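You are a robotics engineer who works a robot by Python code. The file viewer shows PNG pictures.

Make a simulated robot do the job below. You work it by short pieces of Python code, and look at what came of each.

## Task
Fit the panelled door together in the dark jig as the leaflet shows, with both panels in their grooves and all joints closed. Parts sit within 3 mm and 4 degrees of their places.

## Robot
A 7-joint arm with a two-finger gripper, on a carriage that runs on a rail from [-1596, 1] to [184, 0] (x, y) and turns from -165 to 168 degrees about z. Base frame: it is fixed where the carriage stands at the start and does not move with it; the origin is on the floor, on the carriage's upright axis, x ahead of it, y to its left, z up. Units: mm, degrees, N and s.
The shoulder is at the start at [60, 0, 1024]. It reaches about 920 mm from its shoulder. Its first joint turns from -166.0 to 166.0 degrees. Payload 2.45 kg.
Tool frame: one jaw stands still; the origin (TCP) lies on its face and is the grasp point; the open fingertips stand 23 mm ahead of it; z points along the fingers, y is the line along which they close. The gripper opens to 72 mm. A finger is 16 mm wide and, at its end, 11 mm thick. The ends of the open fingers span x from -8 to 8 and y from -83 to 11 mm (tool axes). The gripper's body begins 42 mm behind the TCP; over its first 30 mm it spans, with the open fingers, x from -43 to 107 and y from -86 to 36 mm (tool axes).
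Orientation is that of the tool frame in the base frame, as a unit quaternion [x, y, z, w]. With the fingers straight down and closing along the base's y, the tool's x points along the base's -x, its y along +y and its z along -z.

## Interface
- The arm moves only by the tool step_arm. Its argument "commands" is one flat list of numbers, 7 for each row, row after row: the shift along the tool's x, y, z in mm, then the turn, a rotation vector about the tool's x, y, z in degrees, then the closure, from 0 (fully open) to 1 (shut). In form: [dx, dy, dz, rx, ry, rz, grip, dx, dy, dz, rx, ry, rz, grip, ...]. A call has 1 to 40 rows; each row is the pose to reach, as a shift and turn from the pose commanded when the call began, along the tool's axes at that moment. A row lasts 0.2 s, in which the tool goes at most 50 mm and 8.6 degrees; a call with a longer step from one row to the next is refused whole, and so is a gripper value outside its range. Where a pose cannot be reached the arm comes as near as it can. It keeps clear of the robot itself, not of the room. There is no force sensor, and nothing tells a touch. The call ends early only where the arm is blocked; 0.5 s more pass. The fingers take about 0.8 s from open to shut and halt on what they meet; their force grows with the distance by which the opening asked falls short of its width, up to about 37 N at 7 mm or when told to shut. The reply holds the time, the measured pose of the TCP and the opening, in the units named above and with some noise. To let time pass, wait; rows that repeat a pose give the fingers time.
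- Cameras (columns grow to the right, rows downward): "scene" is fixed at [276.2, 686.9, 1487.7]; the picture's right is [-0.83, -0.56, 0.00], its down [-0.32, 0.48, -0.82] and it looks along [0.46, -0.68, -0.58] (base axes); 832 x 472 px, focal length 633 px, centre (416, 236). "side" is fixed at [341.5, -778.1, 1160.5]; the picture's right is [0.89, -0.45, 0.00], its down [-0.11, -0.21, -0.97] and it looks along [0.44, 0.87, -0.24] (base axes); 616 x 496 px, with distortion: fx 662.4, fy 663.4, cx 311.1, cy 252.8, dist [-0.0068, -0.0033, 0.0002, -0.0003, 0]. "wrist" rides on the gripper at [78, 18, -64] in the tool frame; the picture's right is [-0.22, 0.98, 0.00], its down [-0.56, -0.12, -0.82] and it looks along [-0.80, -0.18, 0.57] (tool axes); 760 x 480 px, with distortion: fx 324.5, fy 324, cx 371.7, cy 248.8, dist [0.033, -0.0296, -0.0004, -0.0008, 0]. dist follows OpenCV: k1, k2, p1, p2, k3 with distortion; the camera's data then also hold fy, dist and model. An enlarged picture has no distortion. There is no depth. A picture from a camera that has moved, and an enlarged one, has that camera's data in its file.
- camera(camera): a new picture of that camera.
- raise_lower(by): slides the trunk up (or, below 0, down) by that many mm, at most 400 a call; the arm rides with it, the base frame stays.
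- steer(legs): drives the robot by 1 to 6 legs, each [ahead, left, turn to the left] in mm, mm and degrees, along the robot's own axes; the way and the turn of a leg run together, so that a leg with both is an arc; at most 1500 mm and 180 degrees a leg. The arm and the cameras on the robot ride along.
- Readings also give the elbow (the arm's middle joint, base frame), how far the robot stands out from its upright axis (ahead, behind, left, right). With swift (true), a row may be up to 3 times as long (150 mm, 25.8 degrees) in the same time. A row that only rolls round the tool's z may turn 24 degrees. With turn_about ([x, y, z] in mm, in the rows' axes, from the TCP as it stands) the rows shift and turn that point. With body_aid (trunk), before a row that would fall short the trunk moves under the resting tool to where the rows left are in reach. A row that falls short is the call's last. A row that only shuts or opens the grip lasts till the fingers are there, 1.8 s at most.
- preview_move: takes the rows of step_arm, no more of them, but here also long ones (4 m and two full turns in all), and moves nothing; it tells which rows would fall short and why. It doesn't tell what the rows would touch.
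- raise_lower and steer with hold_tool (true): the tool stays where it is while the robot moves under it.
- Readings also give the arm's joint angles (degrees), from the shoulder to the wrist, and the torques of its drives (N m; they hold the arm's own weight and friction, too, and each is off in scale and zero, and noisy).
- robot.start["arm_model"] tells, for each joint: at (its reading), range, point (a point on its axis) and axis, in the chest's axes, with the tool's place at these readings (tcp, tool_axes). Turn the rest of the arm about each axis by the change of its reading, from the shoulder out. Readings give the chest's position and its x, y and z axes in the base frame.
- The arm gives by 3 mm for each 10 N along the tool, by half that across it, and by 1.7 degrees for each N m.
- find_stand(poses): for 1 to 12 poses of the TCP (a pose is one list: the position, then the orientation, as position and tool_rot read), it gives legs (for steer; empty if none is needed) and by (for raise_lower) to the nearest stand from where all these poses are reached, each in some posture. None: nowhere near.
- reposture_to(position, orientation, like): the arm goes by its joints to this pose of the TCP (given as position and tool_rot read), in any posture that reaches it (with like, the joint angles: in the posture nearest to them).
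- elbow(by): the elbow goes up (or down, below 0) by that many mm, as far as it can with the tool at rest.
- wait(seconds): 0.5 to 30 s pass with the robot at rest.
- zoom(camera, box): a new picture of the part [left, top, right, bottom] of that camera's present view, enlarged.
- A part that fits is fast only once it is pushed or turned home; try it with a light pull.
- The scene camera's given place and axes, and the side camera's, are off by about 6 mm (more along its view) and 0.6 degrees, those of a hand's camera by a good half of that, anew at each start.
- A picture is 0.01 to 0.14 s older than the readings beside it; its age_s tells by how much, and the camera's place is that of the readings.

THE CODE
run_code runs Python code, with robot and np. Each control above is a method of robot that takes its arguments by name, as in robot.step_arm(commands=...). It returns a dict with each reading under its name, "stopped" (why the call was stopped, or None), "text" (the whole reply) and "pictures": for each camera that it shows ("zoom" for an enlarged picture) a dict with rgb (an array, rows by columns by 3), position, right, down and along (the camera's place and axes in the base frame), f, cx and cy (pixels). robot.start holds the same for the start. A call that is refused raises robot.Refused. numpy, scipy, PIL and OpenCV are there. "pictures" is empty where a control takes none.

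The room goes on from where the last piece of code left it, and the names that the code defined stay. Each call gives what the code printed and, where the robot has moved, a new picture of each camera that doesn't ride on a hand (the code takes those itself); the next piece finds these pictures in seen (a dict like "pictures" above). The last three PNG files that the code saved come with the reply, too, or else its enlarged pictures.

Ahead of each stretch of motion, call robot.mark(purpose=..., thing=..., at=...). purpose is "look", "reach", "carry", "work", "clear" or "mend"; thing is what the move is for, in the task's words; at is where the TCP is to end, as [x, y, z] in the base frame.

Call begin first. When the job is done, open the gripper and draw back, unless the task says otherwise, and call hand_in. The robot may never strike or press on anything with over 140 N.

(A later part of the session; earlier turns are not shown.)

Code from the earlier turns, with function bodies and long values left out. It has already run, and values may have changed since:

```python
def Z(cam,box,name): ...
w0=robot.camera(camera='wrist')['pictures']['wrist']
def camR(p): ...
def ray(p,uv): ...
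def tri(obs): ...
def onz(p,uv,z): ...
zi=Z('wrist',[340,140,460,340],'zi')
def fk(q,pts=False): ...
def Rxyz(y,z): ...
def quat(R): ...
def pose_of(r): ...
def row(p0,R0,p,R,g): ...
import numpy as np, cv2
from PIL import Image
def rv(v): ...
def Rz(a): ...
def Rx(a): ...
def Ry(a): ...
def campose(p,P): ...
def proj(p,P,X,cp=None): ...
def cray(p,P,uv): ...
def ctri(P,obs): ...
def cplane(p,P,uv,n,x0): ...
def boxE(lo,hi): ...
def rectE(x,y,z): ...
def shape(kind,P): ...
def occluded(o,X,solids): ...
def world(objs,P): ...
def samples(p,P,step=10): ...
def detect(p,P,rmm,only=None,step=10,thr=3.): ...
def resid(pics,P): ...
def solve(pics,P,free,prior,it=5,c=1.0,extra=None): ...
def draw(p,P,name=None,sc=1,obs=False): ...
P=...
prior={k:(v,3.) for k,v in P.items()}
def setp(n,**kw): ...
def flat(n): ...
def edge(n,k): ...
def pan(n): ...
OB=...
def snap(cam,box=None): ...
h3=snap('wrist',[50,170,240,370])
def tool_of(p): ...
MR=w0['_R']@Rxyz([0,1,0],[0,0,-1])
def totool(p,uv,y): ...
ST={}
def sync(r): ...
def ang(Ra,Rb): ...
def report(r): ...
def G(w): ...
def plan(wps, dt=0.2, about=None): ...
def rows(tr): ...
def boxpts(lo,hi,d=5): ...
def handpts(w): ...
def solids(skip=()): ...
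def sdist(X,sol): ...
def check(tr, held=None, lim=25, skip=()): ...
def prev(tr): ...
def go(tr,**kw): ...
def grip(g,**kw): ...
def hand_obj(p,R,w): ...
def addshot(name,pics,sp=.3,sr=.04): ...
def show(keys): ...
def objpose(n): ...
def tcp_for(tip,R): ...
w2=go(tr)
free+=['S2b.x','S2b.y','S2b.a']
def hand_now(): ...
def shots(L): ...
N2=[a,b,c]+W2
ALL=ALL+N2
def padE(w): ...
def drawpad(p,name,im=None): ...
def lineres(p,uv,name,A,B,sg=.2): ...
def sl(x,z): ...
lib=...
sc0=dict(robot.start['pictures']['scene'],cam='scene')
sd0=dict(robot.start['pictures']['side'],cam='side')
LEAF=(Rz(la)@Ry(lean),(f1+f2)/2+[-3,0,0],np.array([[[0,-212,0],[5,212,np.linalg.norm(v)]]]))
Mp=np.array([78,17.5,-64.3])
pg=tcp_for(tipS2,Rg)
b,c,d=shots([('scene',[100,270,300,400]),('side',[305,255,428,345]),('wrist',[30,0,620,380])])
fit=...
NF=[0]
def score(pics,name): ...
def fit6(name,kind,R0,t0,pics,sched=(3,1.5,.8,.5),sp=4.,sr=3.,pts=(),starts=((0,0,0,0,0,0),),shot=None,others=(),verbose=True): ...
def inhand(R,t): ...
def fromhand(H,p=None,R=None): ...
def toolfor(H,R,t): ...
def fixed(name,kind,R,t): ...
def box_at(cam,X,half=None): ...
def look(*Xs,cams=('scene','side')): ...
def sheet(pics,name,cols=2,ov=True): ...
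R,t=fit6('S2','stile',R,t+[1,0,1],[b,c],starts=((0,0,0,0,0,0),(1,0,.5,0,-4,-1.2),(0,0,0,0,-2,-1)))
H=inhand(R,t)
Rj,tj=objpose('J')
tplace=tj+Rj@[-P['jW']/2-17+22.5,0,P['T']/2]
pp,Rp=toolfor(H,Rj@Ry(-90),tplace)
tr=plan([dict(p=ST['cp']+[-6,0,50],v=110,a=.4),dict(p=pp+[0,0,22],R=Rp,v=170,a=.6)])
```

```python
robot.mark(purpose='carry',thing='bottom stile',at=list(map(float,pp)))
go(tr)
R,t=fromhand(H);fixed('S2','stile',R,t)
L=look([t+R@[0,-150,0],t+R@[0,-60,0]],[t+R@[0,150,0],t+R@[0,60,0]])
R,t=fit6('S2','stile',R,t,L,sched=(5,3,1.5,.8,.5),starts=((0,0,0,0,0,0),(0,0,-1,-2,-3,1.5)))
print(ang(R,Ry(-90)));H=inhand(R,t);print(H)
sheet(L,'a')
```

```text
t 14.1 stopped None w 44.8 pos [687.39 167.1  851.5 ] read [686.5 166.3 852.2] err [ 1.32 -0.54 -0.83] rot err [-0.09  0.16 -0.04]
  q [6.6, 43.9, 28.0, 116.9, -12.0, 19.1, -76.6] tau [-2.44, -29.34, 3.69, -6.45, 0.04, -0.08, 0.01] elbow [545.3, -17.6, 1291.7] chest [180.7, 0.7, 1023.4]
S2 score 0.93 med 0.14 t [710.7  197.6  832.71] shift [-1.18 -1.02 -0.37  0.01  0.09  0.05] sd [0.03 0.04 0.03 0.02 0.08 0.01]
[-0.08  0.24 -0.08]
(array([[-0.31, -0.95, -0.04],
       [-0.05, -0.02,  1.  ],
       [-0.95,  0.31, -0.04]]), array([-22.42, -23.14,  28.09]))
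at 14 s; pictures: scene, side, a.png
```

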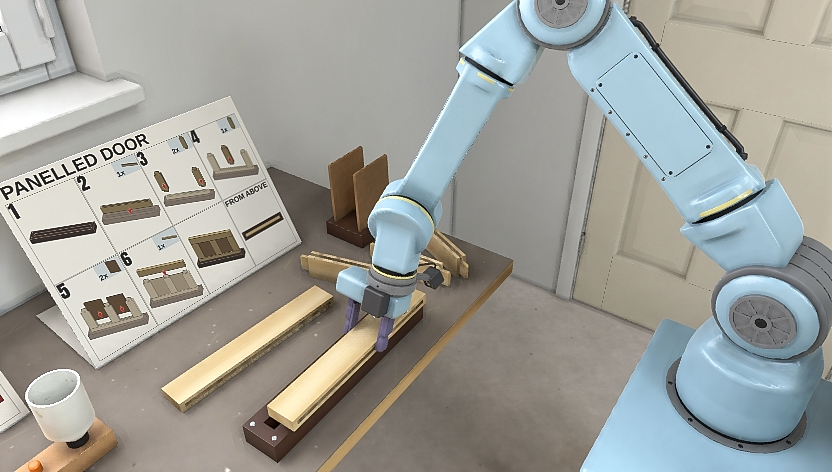

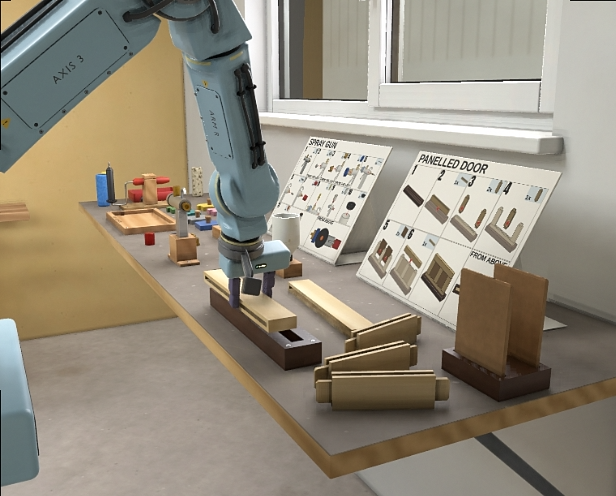

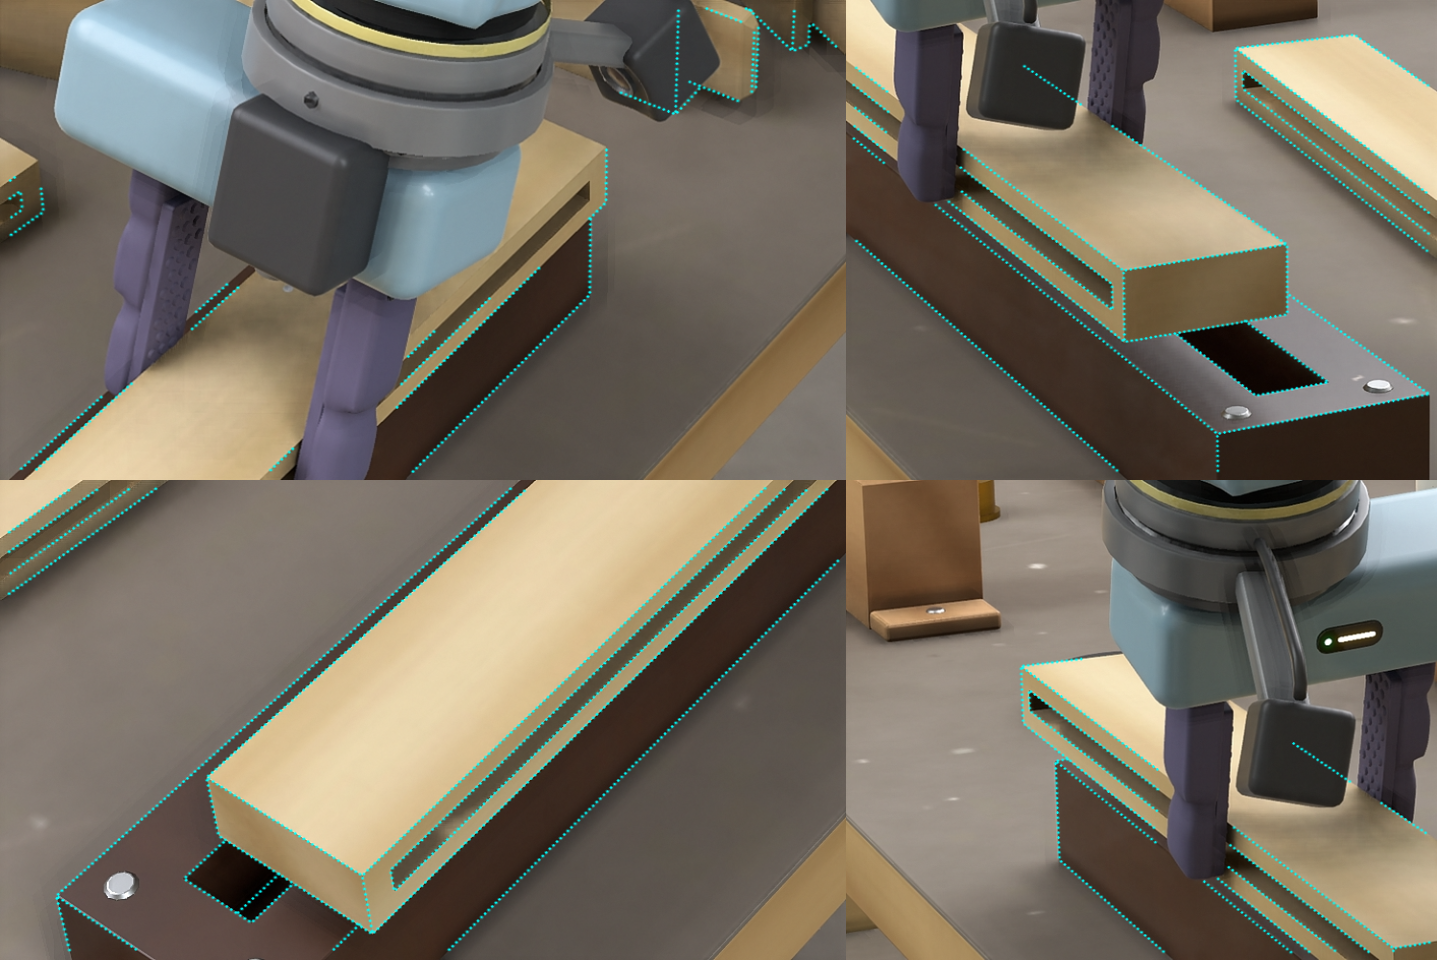

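```python
def servo(Rn,tn,Rg_,tg_):
    # commanded pose that brings a held thing from (Rn,tn) to (Rg_,tg_)
    D=Rg_@Rn.T;return np.array(tg_)+D@(ST['cp']-tn),D@ST['cR']
pp,Rp=servo(R,t,Rj@Ry(-90),tplace+[0,0,-.2])
robot.mark(purpose='carry',thing='bottom stile',at=list(map(float,pp)))
tr=plan([dict(p=pp+[0,0,4],R=Rp,v=50,a=.3),dict(p=pp,v=15,a=.2)])
go(tr)
robot.mark(purpose='clear',thing='bottom stile',at=list(map(float,pp+[-3,0,25])))
fixed('S2','stile',Rj@Ry(-90),tplace)
RH=Rj@Rxyz([0,0,-1],[1,0,0])
gx=tplace+Rj@[-22.5,0,-P['T']/2]     # middle of the lower front edge
ph=gx+Rj@[-23-16,0,-3]
tr=[(ST['cp'],ST['cR'],G(50)),(ST['cp'],ST['cR'],G(56))]
ST['cg0']=ST['cg'];ST['cg']=G(56)
tr+=plan([dict(p=pp+[-4,0,26],v=80,a=.3),dict(p=ph+[-8,0,22],R=rv(ang(RH,Rp)*.72)@Rp,g=G(40),a=.4),dict(p=ph,R=RH,g=G(36),a=.4)])
ST['cg']=ST['cg0']
check(tr[2:]);prev(tr)
```

```text
t 15.5 stopped None w 44.8 pos [687.19 167.6  831.19] read [686.7 168.6 830.3] err [ 1.32 -1.63 -0.11] rot err [ 0.    0.08 -0.09]
  q [5.7, 46.4, 26.8, 116.9, -12.0, 15.8, -75.7] tau [-2.69, -29.62, 3.61, -5.64, 0.06, -0.24, 0.03] elbow [557.1, -12.9, 1279.3] chest [180.8, 0.6, 1023.4]
16 rows; clearances {('fix', 'J'): (20.9, 0), ('fix', 'S2'): (1.7, 0), ('mov', 'J'): (12.5, 0), ('mov', 'S2'): (8.6, 0), ('fix', 'table'): (17.6, 15)}
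preview: every row is in reach
at 16 s; pictures: scene, side
```

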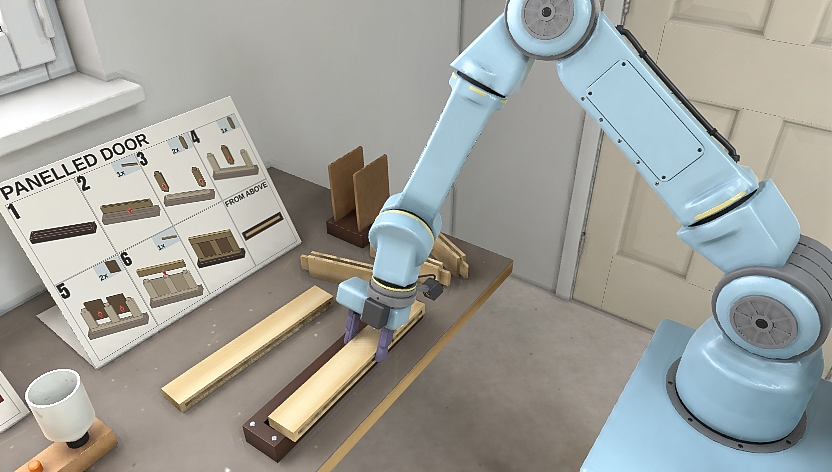

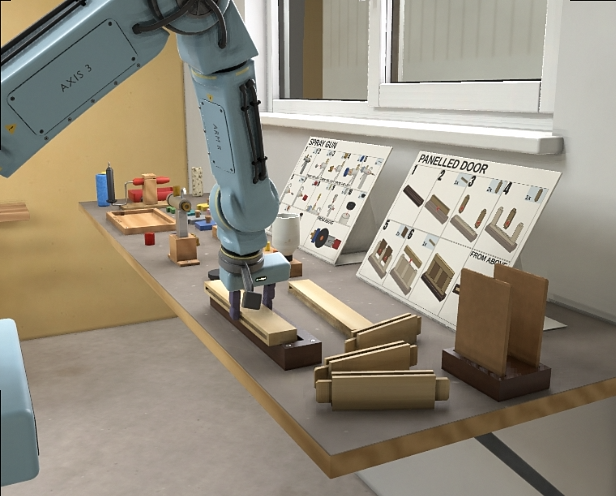

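```python
L=look([t+R@[0,-150,0],t+R@[0,-60,0]],[t+R@[0,150,0],t+R@[0,60,0]])
R,t=fit6('S2','stile',*objpose('S2'),L,sched=(1.5,.8,.5));print(ang(R,Ry(-90)),t-tplace)
assert abs(t[2]-tplace[2])<.7
robot.mark(purpose='reach',thing='bottom stile',at=list(map(float,ph)))
w=go(tr)
L=look([t+R@[0,-150,0],t+R@[0,-60,0]],[t+R@[0,150,0],t+R@[0,60,0]])
R,t=fit6('S2','stile',R,t,L,sched=(2,.8,.5));print(ang(R,Ry(-90)),t-tplace)
b,c=look(ST['p']+[20,0,10]);d=shots([('wrist',None)])[0]
drawpad(b,'b');drawpad(c,'c');drawpad(d,'a')
```

```text
S2 score 0.96 med 0.11 t [711.26 198.86 812.35] shift [ 0.67 -0.35  0.31  0.03 -0.17  0.03] sd [0.03 0.04 0.03 0.02 0.08 0.01]
[ 0.03 -0.17 -0.05] [ 0.67 -0.35  0.31]
t 19.9 stopped None w 36.6 pos [652.21 198.22 800.2 ] read [650.7 199.7 798.3] err [ 3.12 -1.08  0.56] rot err [-0.08 -0.18 -0.18]
  q [-55.5, 73.9, -13.9, 131.5, 89.8, -117.8, -22.8] tau [-2.4, -29.72, -2.58, -1.68, 0.46, -0.17, -0.01] elbow [477.7, 324.1, 1098.2] chest [180.9, 0.6, 1023.2]
S2 score 0.92 med 0.14 t [711.63 198.97 812.28] shift [ 0.37  0.11 -0.07 -0.    0.21  0.17] sd [0.03 0.04 0.03 0.02 0.08 0.01]
[0.03 0.04 0.12] [ 1.04 -0.24  0.25]
at 20 s; pictures: scene, side, b.png, c.png, a.png
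```

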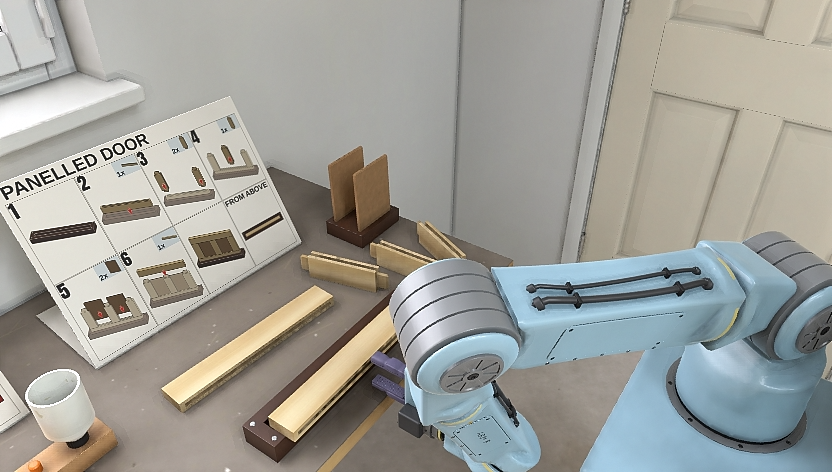

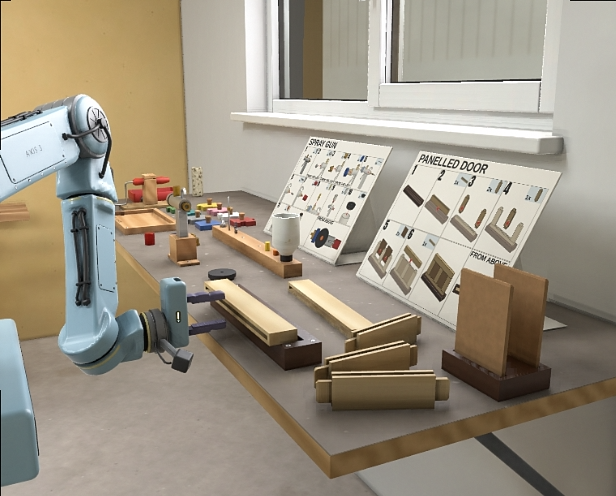

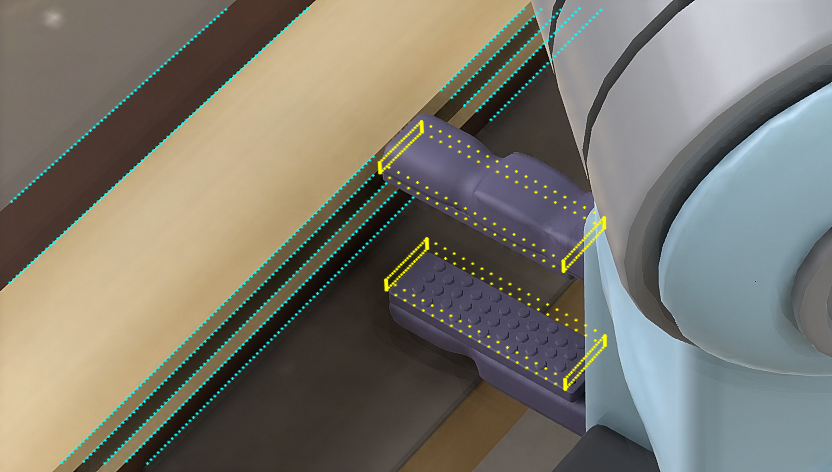

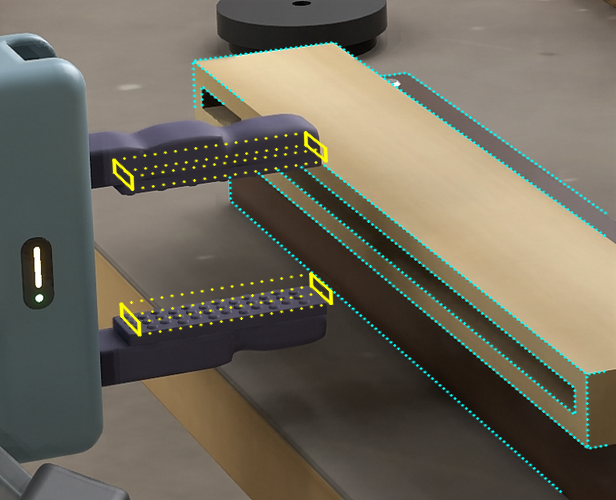

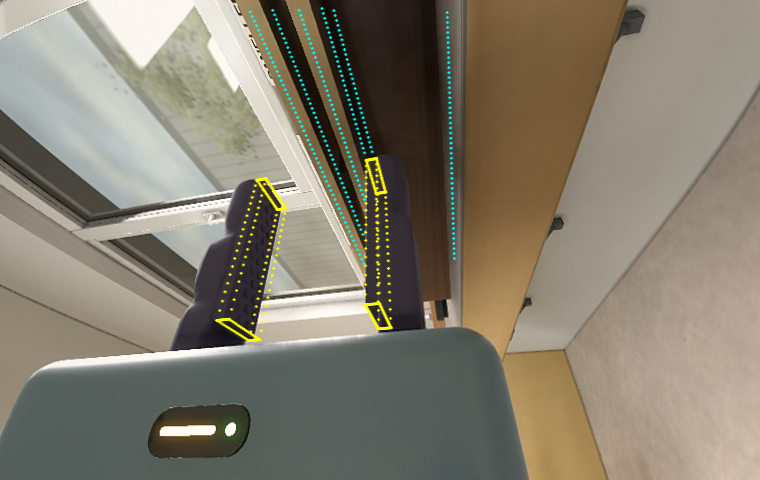

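```python
lib=lib.replace("    elif kind=='hand':","""    elif kind.startswith('pads'):
        w=float(kind[4:]);x,e,z0=P['px'],P['pe'],P['pz0'];E=[]
        for y in (e,-w-e):
            E+=[([-x,y,z0+2],[-x,y,21]),([x,y,z0+2],[x,y,21]),([-x+2,y,23],[x-2,y,23]),([-x+2,y,z0],[x-2,y,z0])]
        B=[([-x,e,z0],[x,12,23]),([-x,-w-12,z0],[x,-w-e,23]),([-9,5,-44],[9,14,0]),([-9,-w-14,-44],[9,-w-5,0]),([-21,-86,-85],[21,36,-42]),([-44,-25,-82],[-21,25,-45]),([-38,-38,-220],[38,38,-85])]
    elif kind=='hand':""")
open('vis.py','w').write(lib);exec(lib)
for k,v,s in (('px',7.6,.5),('pe',.8,.7),('pz0',-30,2),('hm.0',0,1),('hm.1',0,1),('hm.2',0,1)):
    P[k]=v;prior[k]=(v,s);free.append(k)
for i in range(6): P['zero.%d'%i]=0.
def pads_obj(wpic,shot,w):
    q={k:wpic[k] for k in('position','right','down','along')};q['cam']='zero';q['shot']=shot
    def fn(P):
        Rc,o=campose(q,P);R=Rc.T@MR;return R,o-R@(Mp+[P['hm.0'],P['hm.1'],P['hm.2']])
    return ('pads%.2f'%w,fn)
def fr(n):
    ks=[k for k in P if k.startswith(n+'.')];return ks
# this stop
W5=shots([('wrist',bx) for bx in ([160,150,440,350],[230,0,480,160],[330,140,480,340])])
F5=look(ST['p']+[20,0,10])+L[2:]
addshot('sh5',W5,.5,.06)
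po=pads_obj(W5[0],'sh5',ST['w'])
for p in W5+F5: p['objs']['H']=po
W5[0]['pts']=[]
kf='f%d'%NF[0]
# earlier stop
po2=pads_obj(w2,'sh2',58.7)
for p in N2: p['objs']['H']=po2
h3['cam']='wrist';h3['shot']='sh0';h3['objs']={'H':pads_obj(w0,'sh0',72.)};zi['cam']='wrist';zi['shot']='sh0';zi['objs']={'H':h3['objs']['H']}
for k in fr(kf): prior[k]=(P[k],3)
# seed: shift the world up/back as the overlay shows
for k in ('zt','P1.z','P2.z'): P[k]+=0
LR=[lineres(d,(236,0),'S2',*sl(1,1)),lineres(d,(325,0),'S2',*sl(-1,1)),lineres(d,(365,262),'S2',*sl(1,1))]
d['shot']='sh5'
free5=free+fr(kf)
for p in F5: detect(p,P,.6,only=('S2','J'))
sd,m=solve(ALL+F5,P,free5,prior,it=5,extra=lambda Q:[f(Q) for f in LR]);print([round(f(P),1) for f in LR])
show([k for k in free if k.split('.')[0] in('zt','J','wrist','hm','sh5')])
sheet(W5[:2]+F5[:2],'a')
```

```text
[np.float64(-6.0), np.float64(2.5), np.float64(2.7)]
{'zt': (763.76, 0.74), 'wrist.0': (1.13, 0.41), 'wrist.1': (-6.69, 0.83), 'wrist.2': (0.11, 0.62), 'wrist.3': (-0.12, 0.03), 'wrist.4': (0.24, 0.06), 'wrist.5': (-0.47, 0.04), 'J.x': (733.33, 0.35), 'J.y': (198.83, 0.46), 'J.a': (-0.35, 0.07), 'hm.0': (0.0, 1.0), 'hm.1': (0.0, 1.0), 'hm.2': (0.0, 1.0), 'sh5.0': (0.74, 0.45), 'sh5.1': (-0.94, 0.47), 'sh5.2': (0.46, 0.5), 'sh5.3': (0.02, 0.06), 'sh5.4': (0.06, 0.06), 'sh5.5': (-0.08, 0.06)}
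at 20 s; pictures: a.png
```

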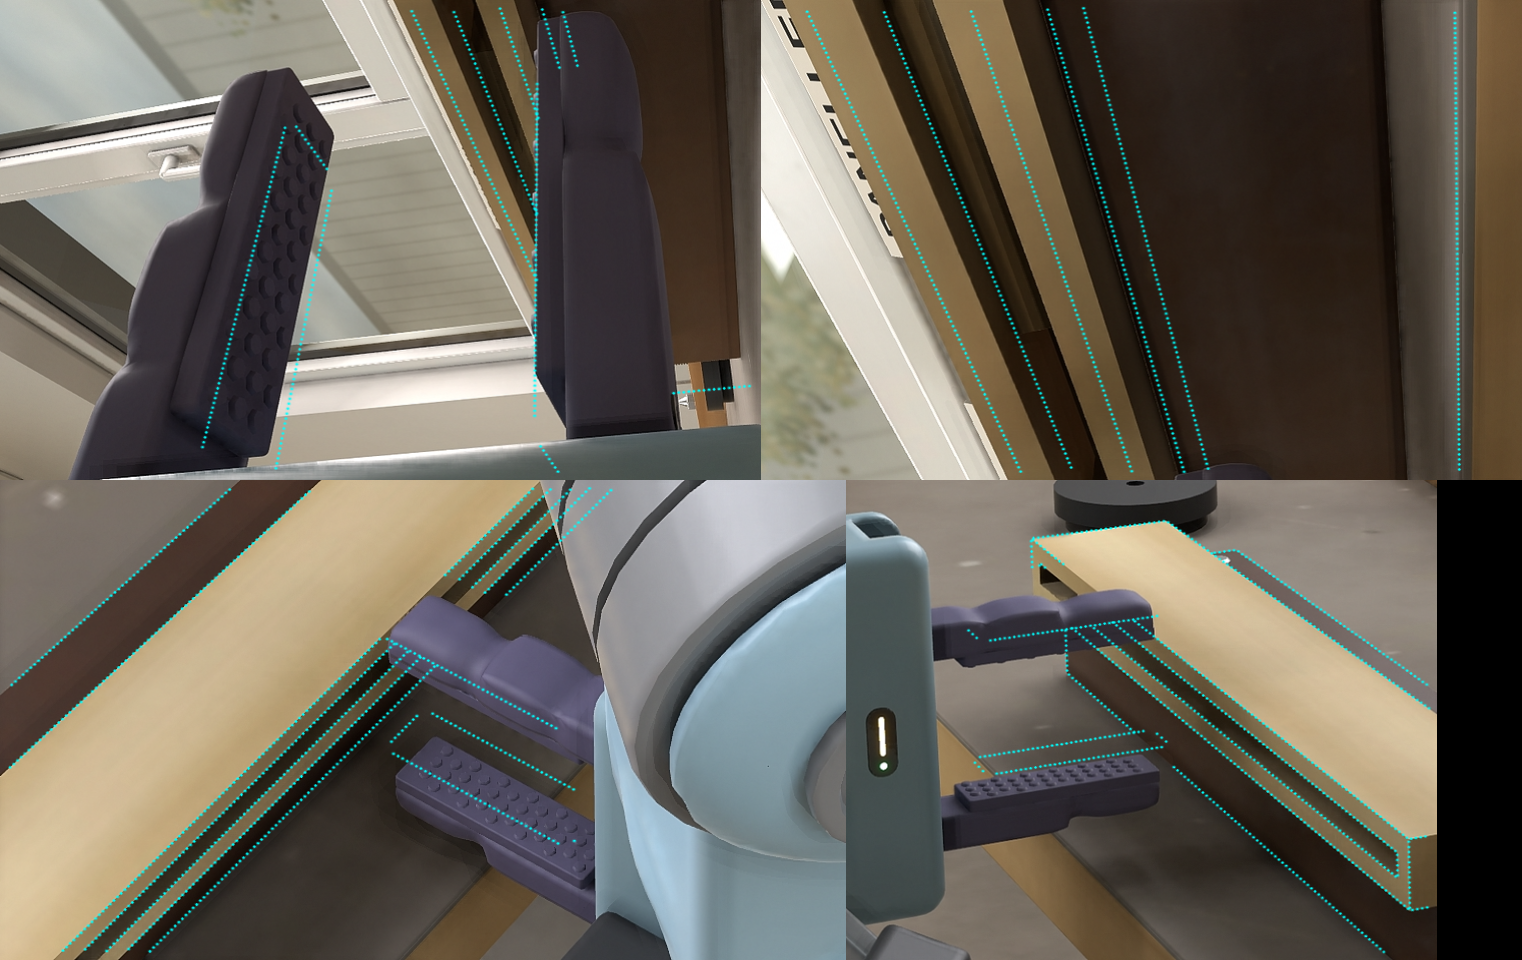

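```python
def padpt(p,sx,mov,tip,uv,w,sg=1.5):
    ob=p['objs']['H']
    def fn(P):
        R,t=ob[1](P);return R@np.array([sx*P['px'],-w-P['pe'] if mov else P['pe'],23 if tip else P['pz0']])+t
    p.setdefault('pts',[]).append((fn,np.array(uv,float),sg))
w=ST['w']
for p in W5+F5+[h3]: p['pts']=[]
padpt(F5[0],-1,0,1,(389,290),w);padpt(F5[0],1,0,1,(427,252),w);padpt(F5[0],-1,0,0,(573,396),w)
padpt(F5[1],1,0,1,(328,302),w);padpt(F5[1],-1,0,1,(307,286),w);padpt(F5[1],1,0,0,(127,335),w);padpt(F5[1],-1,0,0,(111,316),w)
padpt(W5[0],1,1,1,(291,65),w);padpt(W5[0],-1,1,1,(336,133),w);padpt(W5[0],-1,1,0,(270,458),w);padpt(W5[0],1,1,0,(180,413),w)
padpt(h3,1,1,1,(460,55),72);padpt(h3,-1,1,1,(520,115),72);padpt(h3,-1,1,0,(400,430),72);padpt(h3,1,1,0,(298,388),72)
for k in fr(kf): prior[k]=(prior[k][0],10)
A5=ALL+F5+W5+[h3,zi]
sd,m=solve(A5,P,free5,prior,it=4,c=30);sd,m=solve(A5,P,free5,prior,it=4,c=3)
KS=('zt','J','wrist','hm','sh5','sh2','sh1','sh0','px','pe','pz0')
show([k for k in free if k.split('.')[0] in KS])
sheet(W5[:2]+F5[:2],'a')
```

```text
{'zt': (770.87, 0.54), 'wrist.0': (-0.26, 0.42), 'wrist.1': (1.58, 0.44), 'wrist.2': (-0.85, 0.53), 'wrist.3': (-0.12, 0.03), 'wrist.4': (-0.02, 0.06), 'wrist.5': (-0.29, 0.04), 'J.x': (735.0, 0.32), 'J.y': (198.97, 0.44), 'J.a': (-0.05, 0.06), 'sh1.0': (0.05, 0.23), 'sh1.1': (0.35, 0.21), 'sh1.2': (0.19, 0.21), 'sh1.3': (0.02, 0.03), 'sh1.4': (0.08, 0.03), 'sh1.5': (0.01, 0.03), 'sh0.0': (-0.02, 0.23), 'sh0.1': (-0.58, 0.21), 'sh0.2': (-0.08, 0.22), 'sh0.3': (-0.0, 0.03), 'sh0.4': (0.01, 0.03), 'sh0.5': (-0.01, 0.03), 'sh2.0': (-0.17, 0.38), 'sh2.1': (0.42, 0.26), 'sh2.2': (-0.26, 0.35), 'sh2.3': (-0.02, 0.03), 'sh2.4': (-0.14, 0.03), 'sh2.5': (-0.03, 0.03), 'px': (7.75, 0.09), 'pe': (1.31, 0.4), 'pz0': (-32.01, 0.21), 'hm.0': (0.26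, 0.53), 'hm.1': (0.22, 0.42), 'hm.2': (0.55, 0.46), 'sh5.0': (0.14, 0.47), 'sh5.1': (0.18, 0.44), 'sh5.2': (0.04, 0.4), 'sh5.3': (-0.0, 0.06), 'sh5.4': (-0.0, 0.06), 'sh5.5': (0.0, 0.06)}
at 20 s; pictures: a.png
```

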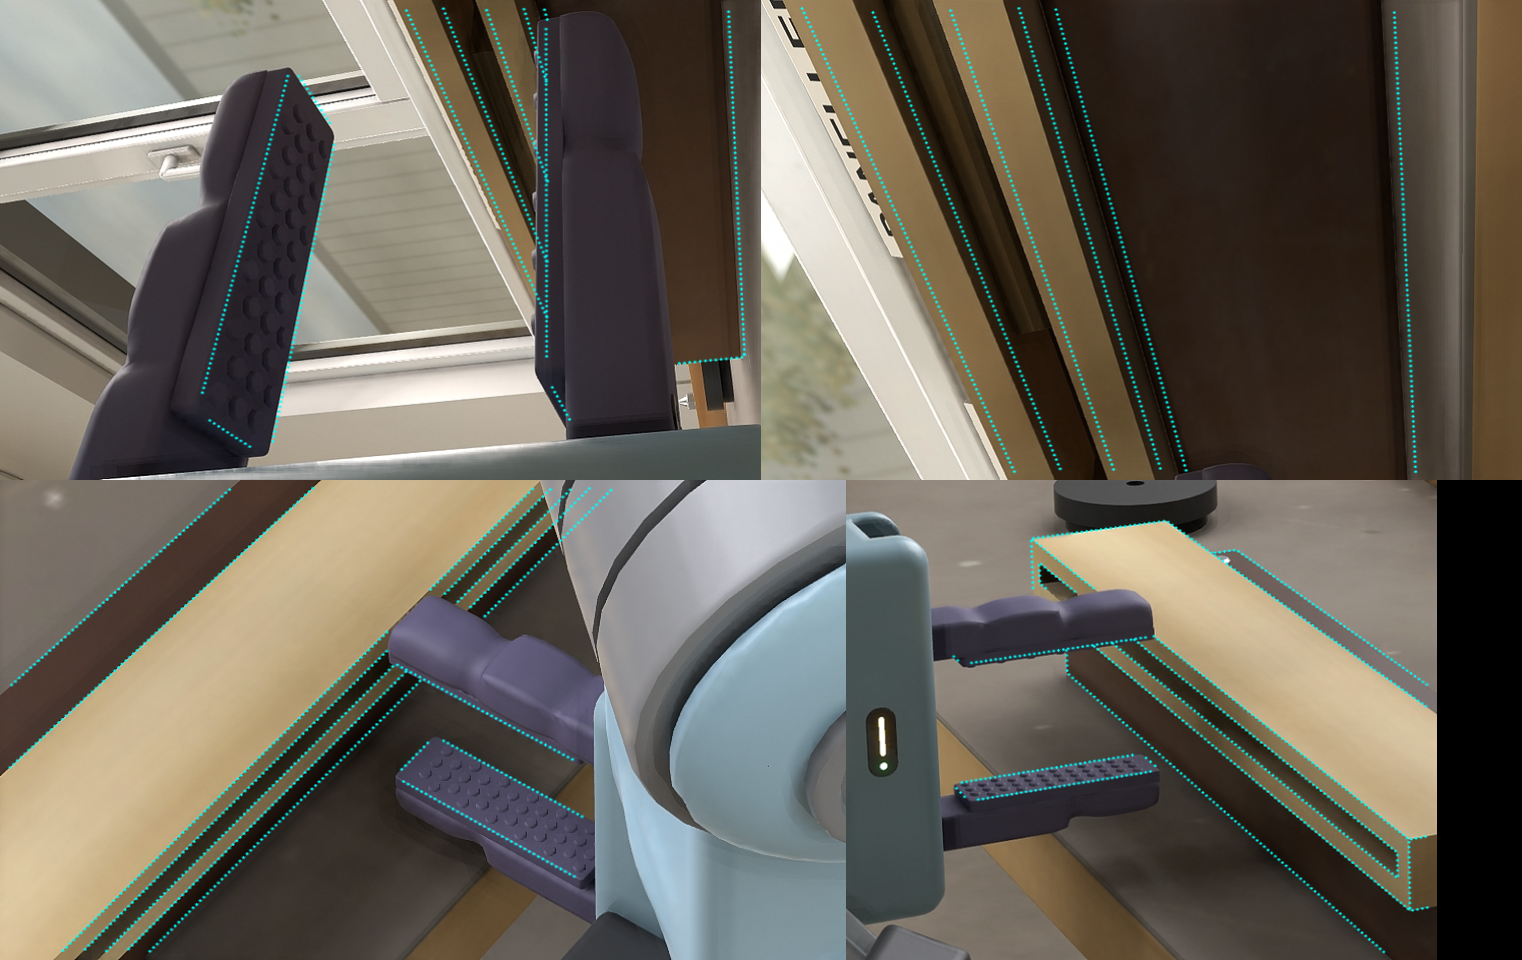

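```python
W5[0]['pts']=W5[0]['pts'][:3];h3['pts']=h3['pts'][:3]
LR=[lineres(W5[1],(19,0),'S2',*sl(1,1)),lineres(W5[1],(258,478),'S2',*sl(1,1)),lineres(W5[1],(236,0),'S2',*sl(-1,1)),lineres(W5[1],(394,478),'S2',*sl(-1,1))]
sd,m=solve(A5,P,free5,prior,it=4,c=3,extra=lambda Q:[f(Q) for f in LR]);print([round(f(P),1) for f in LR])
show([k for k in free if k.split('.')[0] in KS])
for rmm in (.8,.5,.4):
    for p in W5+[h3,zi]+N2: detect(p,P,rmm)
    for p in F5: detect(p,P,rmm,only=('S2','J','H'))
    sd,m=solve(A5,P,free5,prior,it=4)
print([round(f(P),1) for f in LR]);show([k for k in free if k.split('.')[0] in KS])
sheet(W5[:2]+F5[:2],'a')
print(po[1](P),ST['p'],objpose('S2'))
```

```text
[np.float64(-2.2), np.float64(5.0), np.float64(-2.5), np.float64(-0.6)]
{'zt': (771.52, 0.42), 'wrist.0': (-0.01, 0.34), 'wrist.1': (1.53, 0.41), 'wrist.2': (-1.85, 0.5), 'wrist.3': (-0.11, 0.03), 'wrist.4': (0.08, 0.05), 'wrist.5': (-0.37, 0.04), 'J.x': (734.93, 0.29), 'J.y': (198.46, 0.43), 'J.a': (-0.16, 0.06), 'sh1.0': (-0.15, 0.23), 'sh1.1': (0.28, 0.21), 'sh1.2': (0.17, 0.21), 'sh1.3': (0.01, 0.03), 'sh1.4': (0.08, 0.03), 'sh1.5': (0.01, 0.03), 'sh0.0': (0.12, 0.23), 'sh0.1': (-0.63, 0.21), 'sh0.2': (-0.1, 0.22), 'sh0.3': (-0.01, 0.03), 'sh0.4': (-0.0, 0.03), 'sh0.5': (0.0, 0.03), 'sh2.0': (-0.28, 0.38), 'sh2.1': (0.69, 0.23), 'sh2.2': (-0.33, 0.34), 'sh2.3': (-0.02, 0.03), 'sh2.4': (-0.13, 0.03), 'sh2.5': (0.0, 0.03), 'px': (7.66, 0.1), 'pe': (0.94, 0.16), 'pz0': (-32.18, 0.22), 'hm.0': (-0.2, 0.52), 'hm.1': (0.6, 0.39), 'hm.2': (0.67, 0.42), 'sh5.0': (0.36, 0.43), 'sh5.1': (0.09, 0.42), 'sh5.2': (0.14, 0.4), 'sh5.3': (0.02, 0.06), 'sh5.4': (0.05, 0.06), 'sh5.5': (-0.04, 0.06)}
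[np.float64(-1.4), np.float64(6.9), np.float64(-1.9), np.float64(1.0)]
{'zt': (771.43, 0.38), 'wrist.0': (0.09, 0.33), 'wrist.1': (1.84, 0.35), 'wrist.2': (-1.28, 0.37), 'wrist.3': (-0.14, 0.02), 'wrist.4': (0.0, 0.03), 'wrist.5': (-0.32, 0.02), 'J.x': (734.86, 0.28), 'J.y': (199.02, 0.35), 'J.a': (-0.08, 0.03), 'sh1.0': (-0.1, 0.21), 'sh1.1': (0.36, 0.21), 'sh1.2': (0.14, 0.2), 'sh1.3': (0.02, 0.02), 'sh1.4': (0.07, 0.02), 'sh1.5': (0.01, 0.02), 'sh0.0': (-0.04, 0.22), 'sh0.1': (-0.56, 0.2), 'sh0.2': (-0.15, 0.22), 'sh0.3': (0.0, 0.02), 'sh0.4': (0.01, 0.02), 'sh0.5': (0.0, 0.02), 'sh2.0': (-0.18, 0.38), 'sh2.1': (0.63, 0.22), 'sh2.2': (0.02, 0.31), 'sh2.3': (-0.01, 0.03), 'sh2.4': (-0.14, 0.03), 'sh2.5': (-0.01, 0.02), 'px': (7.8, 0.02), 'pe': (0.95, 0.02), 'pz0': (-31.8, 0.07), 'hm.0': (0.45, 0.36), 'hm.1': (0.73, 0.33), 'hm.2': (0.75, 0.38), 'sh5.0': (0.53, 0.41), 'sh5.1': (-0.12, 0.42), 'sh5.2': (0.01, 0.33), 'sh5.3': (-0.04, 0.04), 'sh5.4': (0.02, 0.03), 'sh5.5': (0.04, 0.04)}
(array([[-0.01,  0.  ,  1.  ],
       [-1.  , -0.  , -0.01],
       [ 0.  , -1.  ,  0.  ]]), array([651.62, 198.68, 800.43])) [652.21 198.22 800.2 ] (array([[ 0., -0., -1.],
       [-0.,  1., -0.],
       [ 1.,  0.,  0.]]), array([711.64, 198.8 , 814.83]))
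at 20 s; pictures: a.png
```

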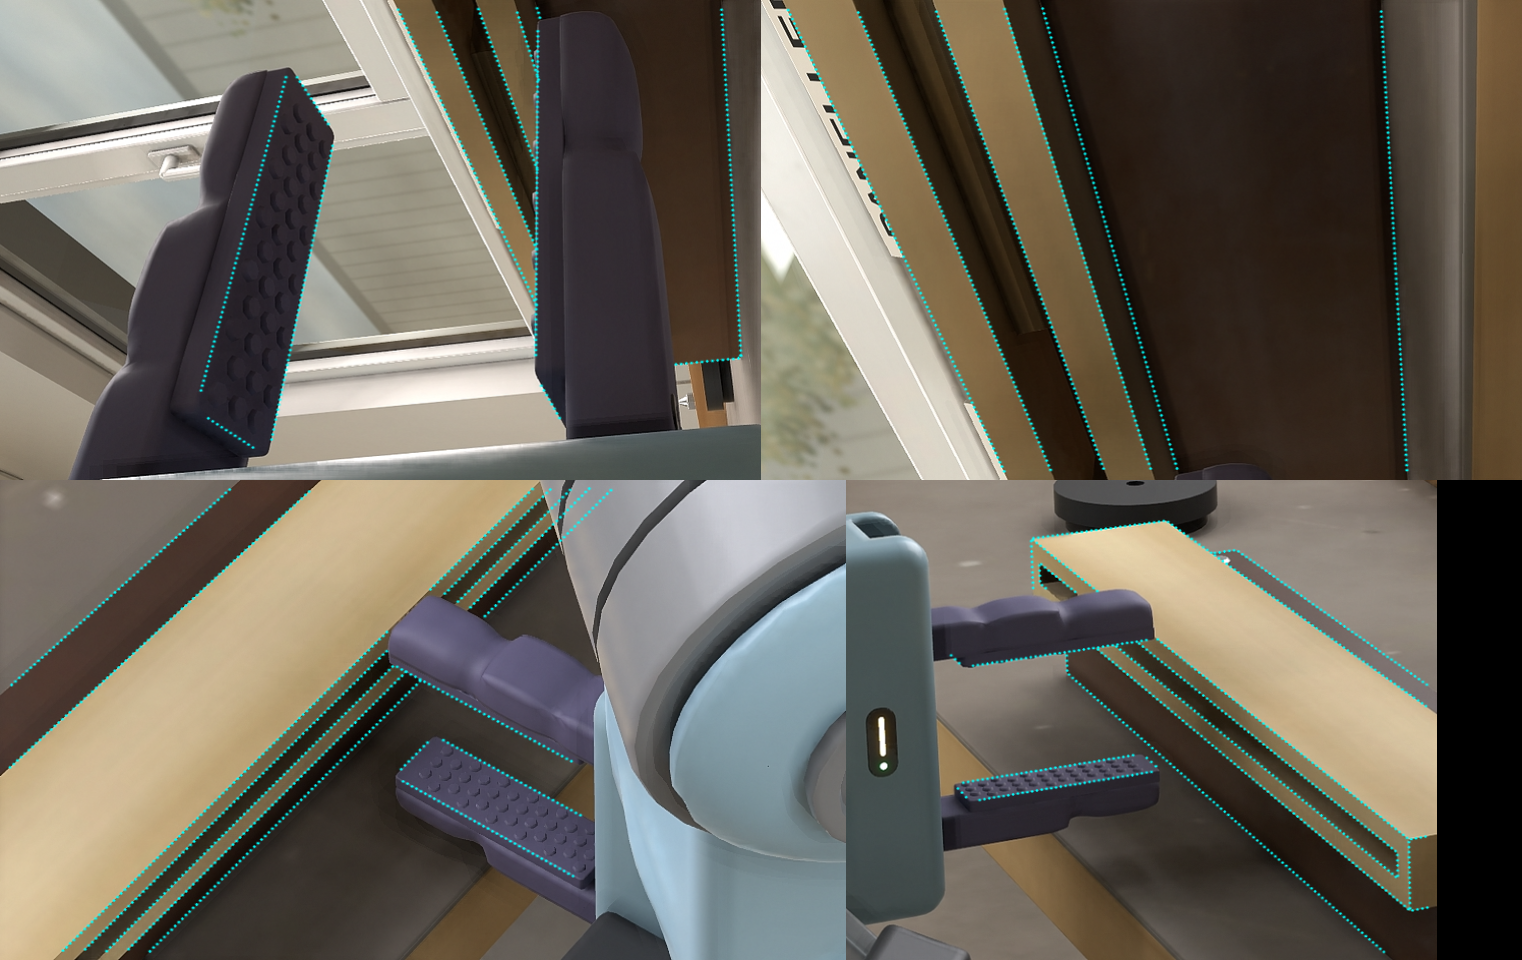

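```python
def tool_of(p):
    campose(p,P);R=p['_R'].T@MR;return np.array(p['position'])-R@(Mp+[P['hm.0'],P['hm.1'],P['hm.2']]),R
ALL=A5;free=free5
LEAF=(LEAF[0],LEAF[1]+[0,0,2.5],LEAF[2])
Rj,tj=objpose('J');R,t=objpose('S2');hp,hR=po[1](P)[1],po[1](P)[0]
tgt=t+Rj@[-22.5+13-23,0,-P['T']/2]
pg=ST['cp']+(tgt-hp);print(pg,tgt-hp)
tr=plan([dict(p=pg+[0,0,-2.2],v=45,a=.3,g=G(30))])
tr+=[(pg+[0,0,-1.2],ST['cR'],G(24)),(pg+[0,0,-.2],ST['cR'],G(17)),(pg,ST['cR'],G(8)),(pg,ST['cR'],G(5))]
check(tr[:-4]);prev(tr)
robot.mark(purpose='reach',thing='bottom stile',at=list(map(float,pg)))
w=go(tr)
L=look([t+R@[0,-150,0],t+R@[0,-60,0]],[t+R@[0,150,0],t+R@[0,60,0]])
R,t=fit6('S2','stile',R,t,L,sched=(2,.8,.5));print(ang(R,Ry(-90)));H=inhand(R,t);print(H)
tslot=tj+Rj@[0,0,-P['sD']+22.5]
pp,Rp=toolfor(H,Rj,tslot+[0,0,24+10]);print(pp,Rp)
tr=plan([dict(p=ST['cp']+[0,0,22],v=70,a=.3),dict(p=pp+[0,0,6],R=Rp,a=.4),dict(p=pp,v=30)])
check(tr,held=('S2','stile',H[0],H[1],19));prev(tr)
```

```text
[676.61 199.47 804.64] [27.52  0.17  5.01]
5 rows; clearances {('fix', 'S2'): (3.0, 4), ('fix', 'table'): (14.2, 1), ('mov', 'S2'): (8.2, 4), ('fix', 'J'): (5.5, 4), ('body', 'table'): (22.4, 4)}
preview: every row is in reach
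t 22.2 stopped None w 18.5 pos [677.3  198.34 806.02] read [677.9 199.  804.5] err [ 0.69 -1.13  1.37] rot err [ 0.01 -0.16  0.08]
  q [-51.5, 72.2, -13.8, 128.9, 84.8, -116.8, -27.0] tau [-2.14, -29.06, -2.48, -2.04, 0.38, -0.27, -0.01] elbow [496.8, 306.1, 1112.1] chest [180.8, 0.6, 1022.9]
S2 score 0.94 med 0.12 t [711.53 199.23 814.89] shift [-0.11  0.43  0.06  0.02 -0.38  0.17] sd [0.03 0.05 0.04 0.02 0.08 0.02]
[ 0.04 -0.37  0.29]
(array([[ 0.  , -1.  ,  0.01],
       [-1.  , -0.  ,  0.  ],
       [-0.  , -0.01, -1.  ]]), array([-0.89, -8.78, 34.25]))
[726.2  198.31 871.76] [[-0.   -1.   -0.  ]
 [-1.    0.   -0.01]
 [ 0.01  0.   -1.  ]]
17 rows; clearances {('fix', 'J'): (5.5, 0), ('fix', 'table'): (22.5, 0), ('mov', 'J'): (23.4, 0), ('body', 'table'): (22.4, 0), ('held', 'J'): (3.1, 0)}
preview: every row is in reach
at 22 s; pictures: scene, side, 186_zoom.png, 187_zoom.png, 188_zoom.png
```

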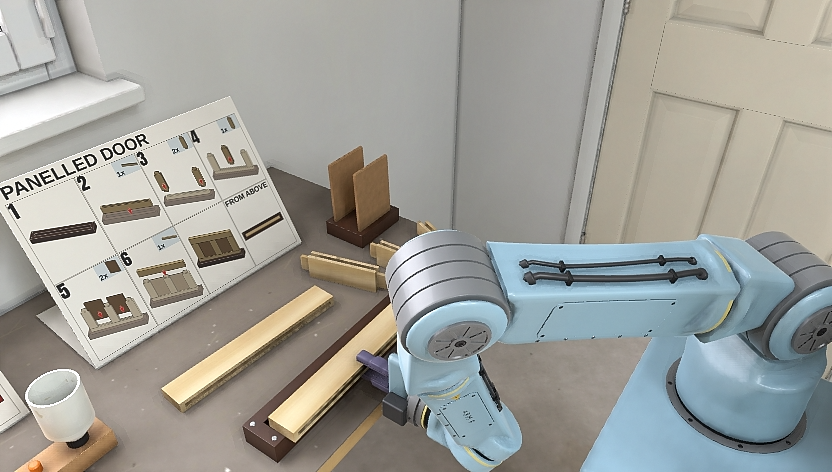

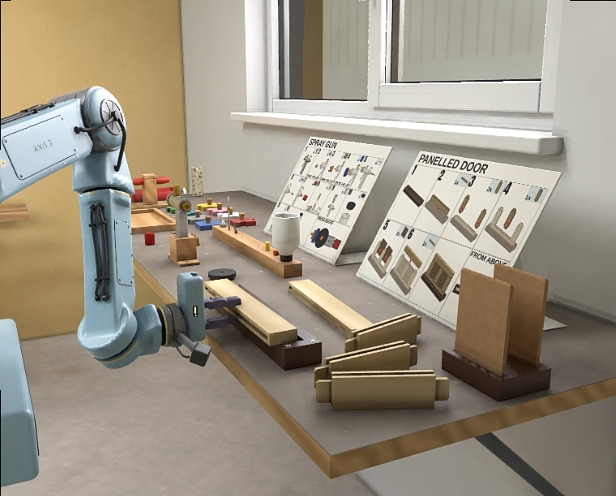

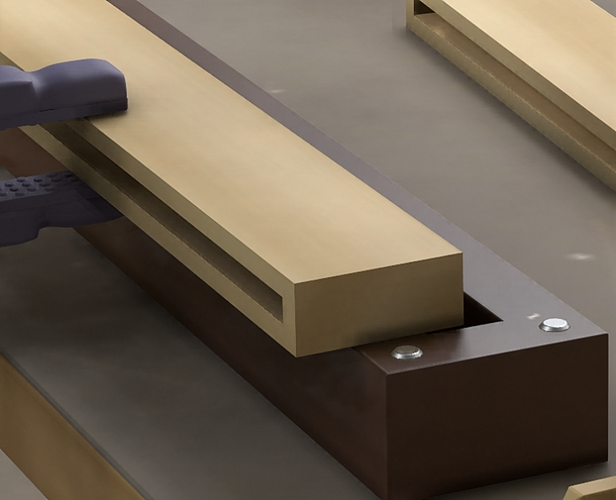

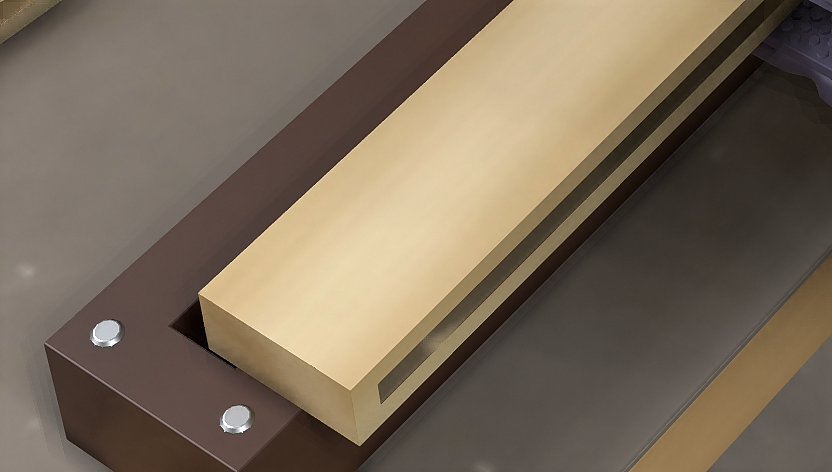

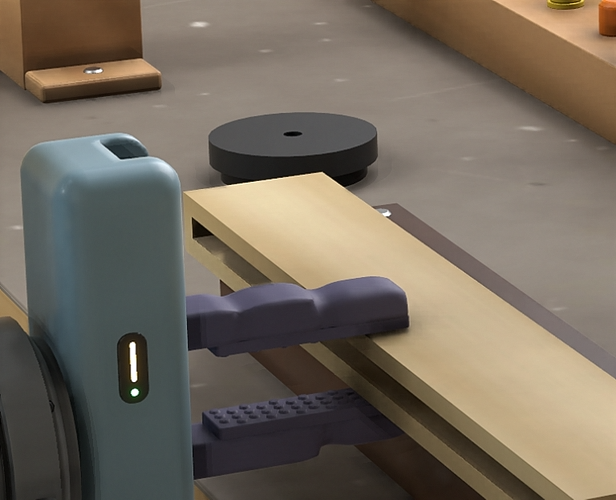

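```python
robot.mark(purpose='carry',thing='bottom stile',at=list(map(float,pp-[0,0,34])))
go(tr)
R,t=fromhand(H);fixed('S2','stile',R,t)
L=look([t+R@[0,-150,20],t+R@[0,-70,-45]],[t+R@[0,150,20],t+R@[0,70,-45]])+shots([('wrist',None)])
R,t=fit6('S2','stile',R,t,L[:4],sched=(3,1.5,.8,.5))
print(ang(R,Rj),Rj.T@(t-tslot));H=inhand(R,t);print(H)
L[4]['objs']['S2']=OB['S2']
sheet(L,'a')
```

```text
t 25.9 stopped None w 18.5 pos [727.07 198.27 871.61] read [726.5 198.8 869.9] err [ 0.88 -0.04 -0.15] rot err [-0.06 -0.04  0.1 ]
  q [-45.9, 48.5, -35.1, 101.3, 25.2, 50.3, -112.7] tau [-1.81, -33.16, -4.1, -6.81, 0.09, -0.05, 0.08] elbow [485.4, 214.8, 1268.3] chest [181.8, 0.3, 1022.9]
S2 score 0.95 med 0.12 t [736.74 197.87 838.77] shift [ 0.98 -1.08  1.44 -0.13 -0.12  0.14] sd [0.03 0.03 0.03 0.01 0.07 0.01]
[-0.19 -0.16  0.23] [ 1.88 -1.15 35.29]
(array([[-0.  , -1.  ,  0.  ],
       [-1.  ,  0.  ,  0.01],
       [-0.01, -0.  , -1.  ]]), array([ 0.2 , -9.76, 32.82]))
at 26 s; pictures: scene, side, a.png
```

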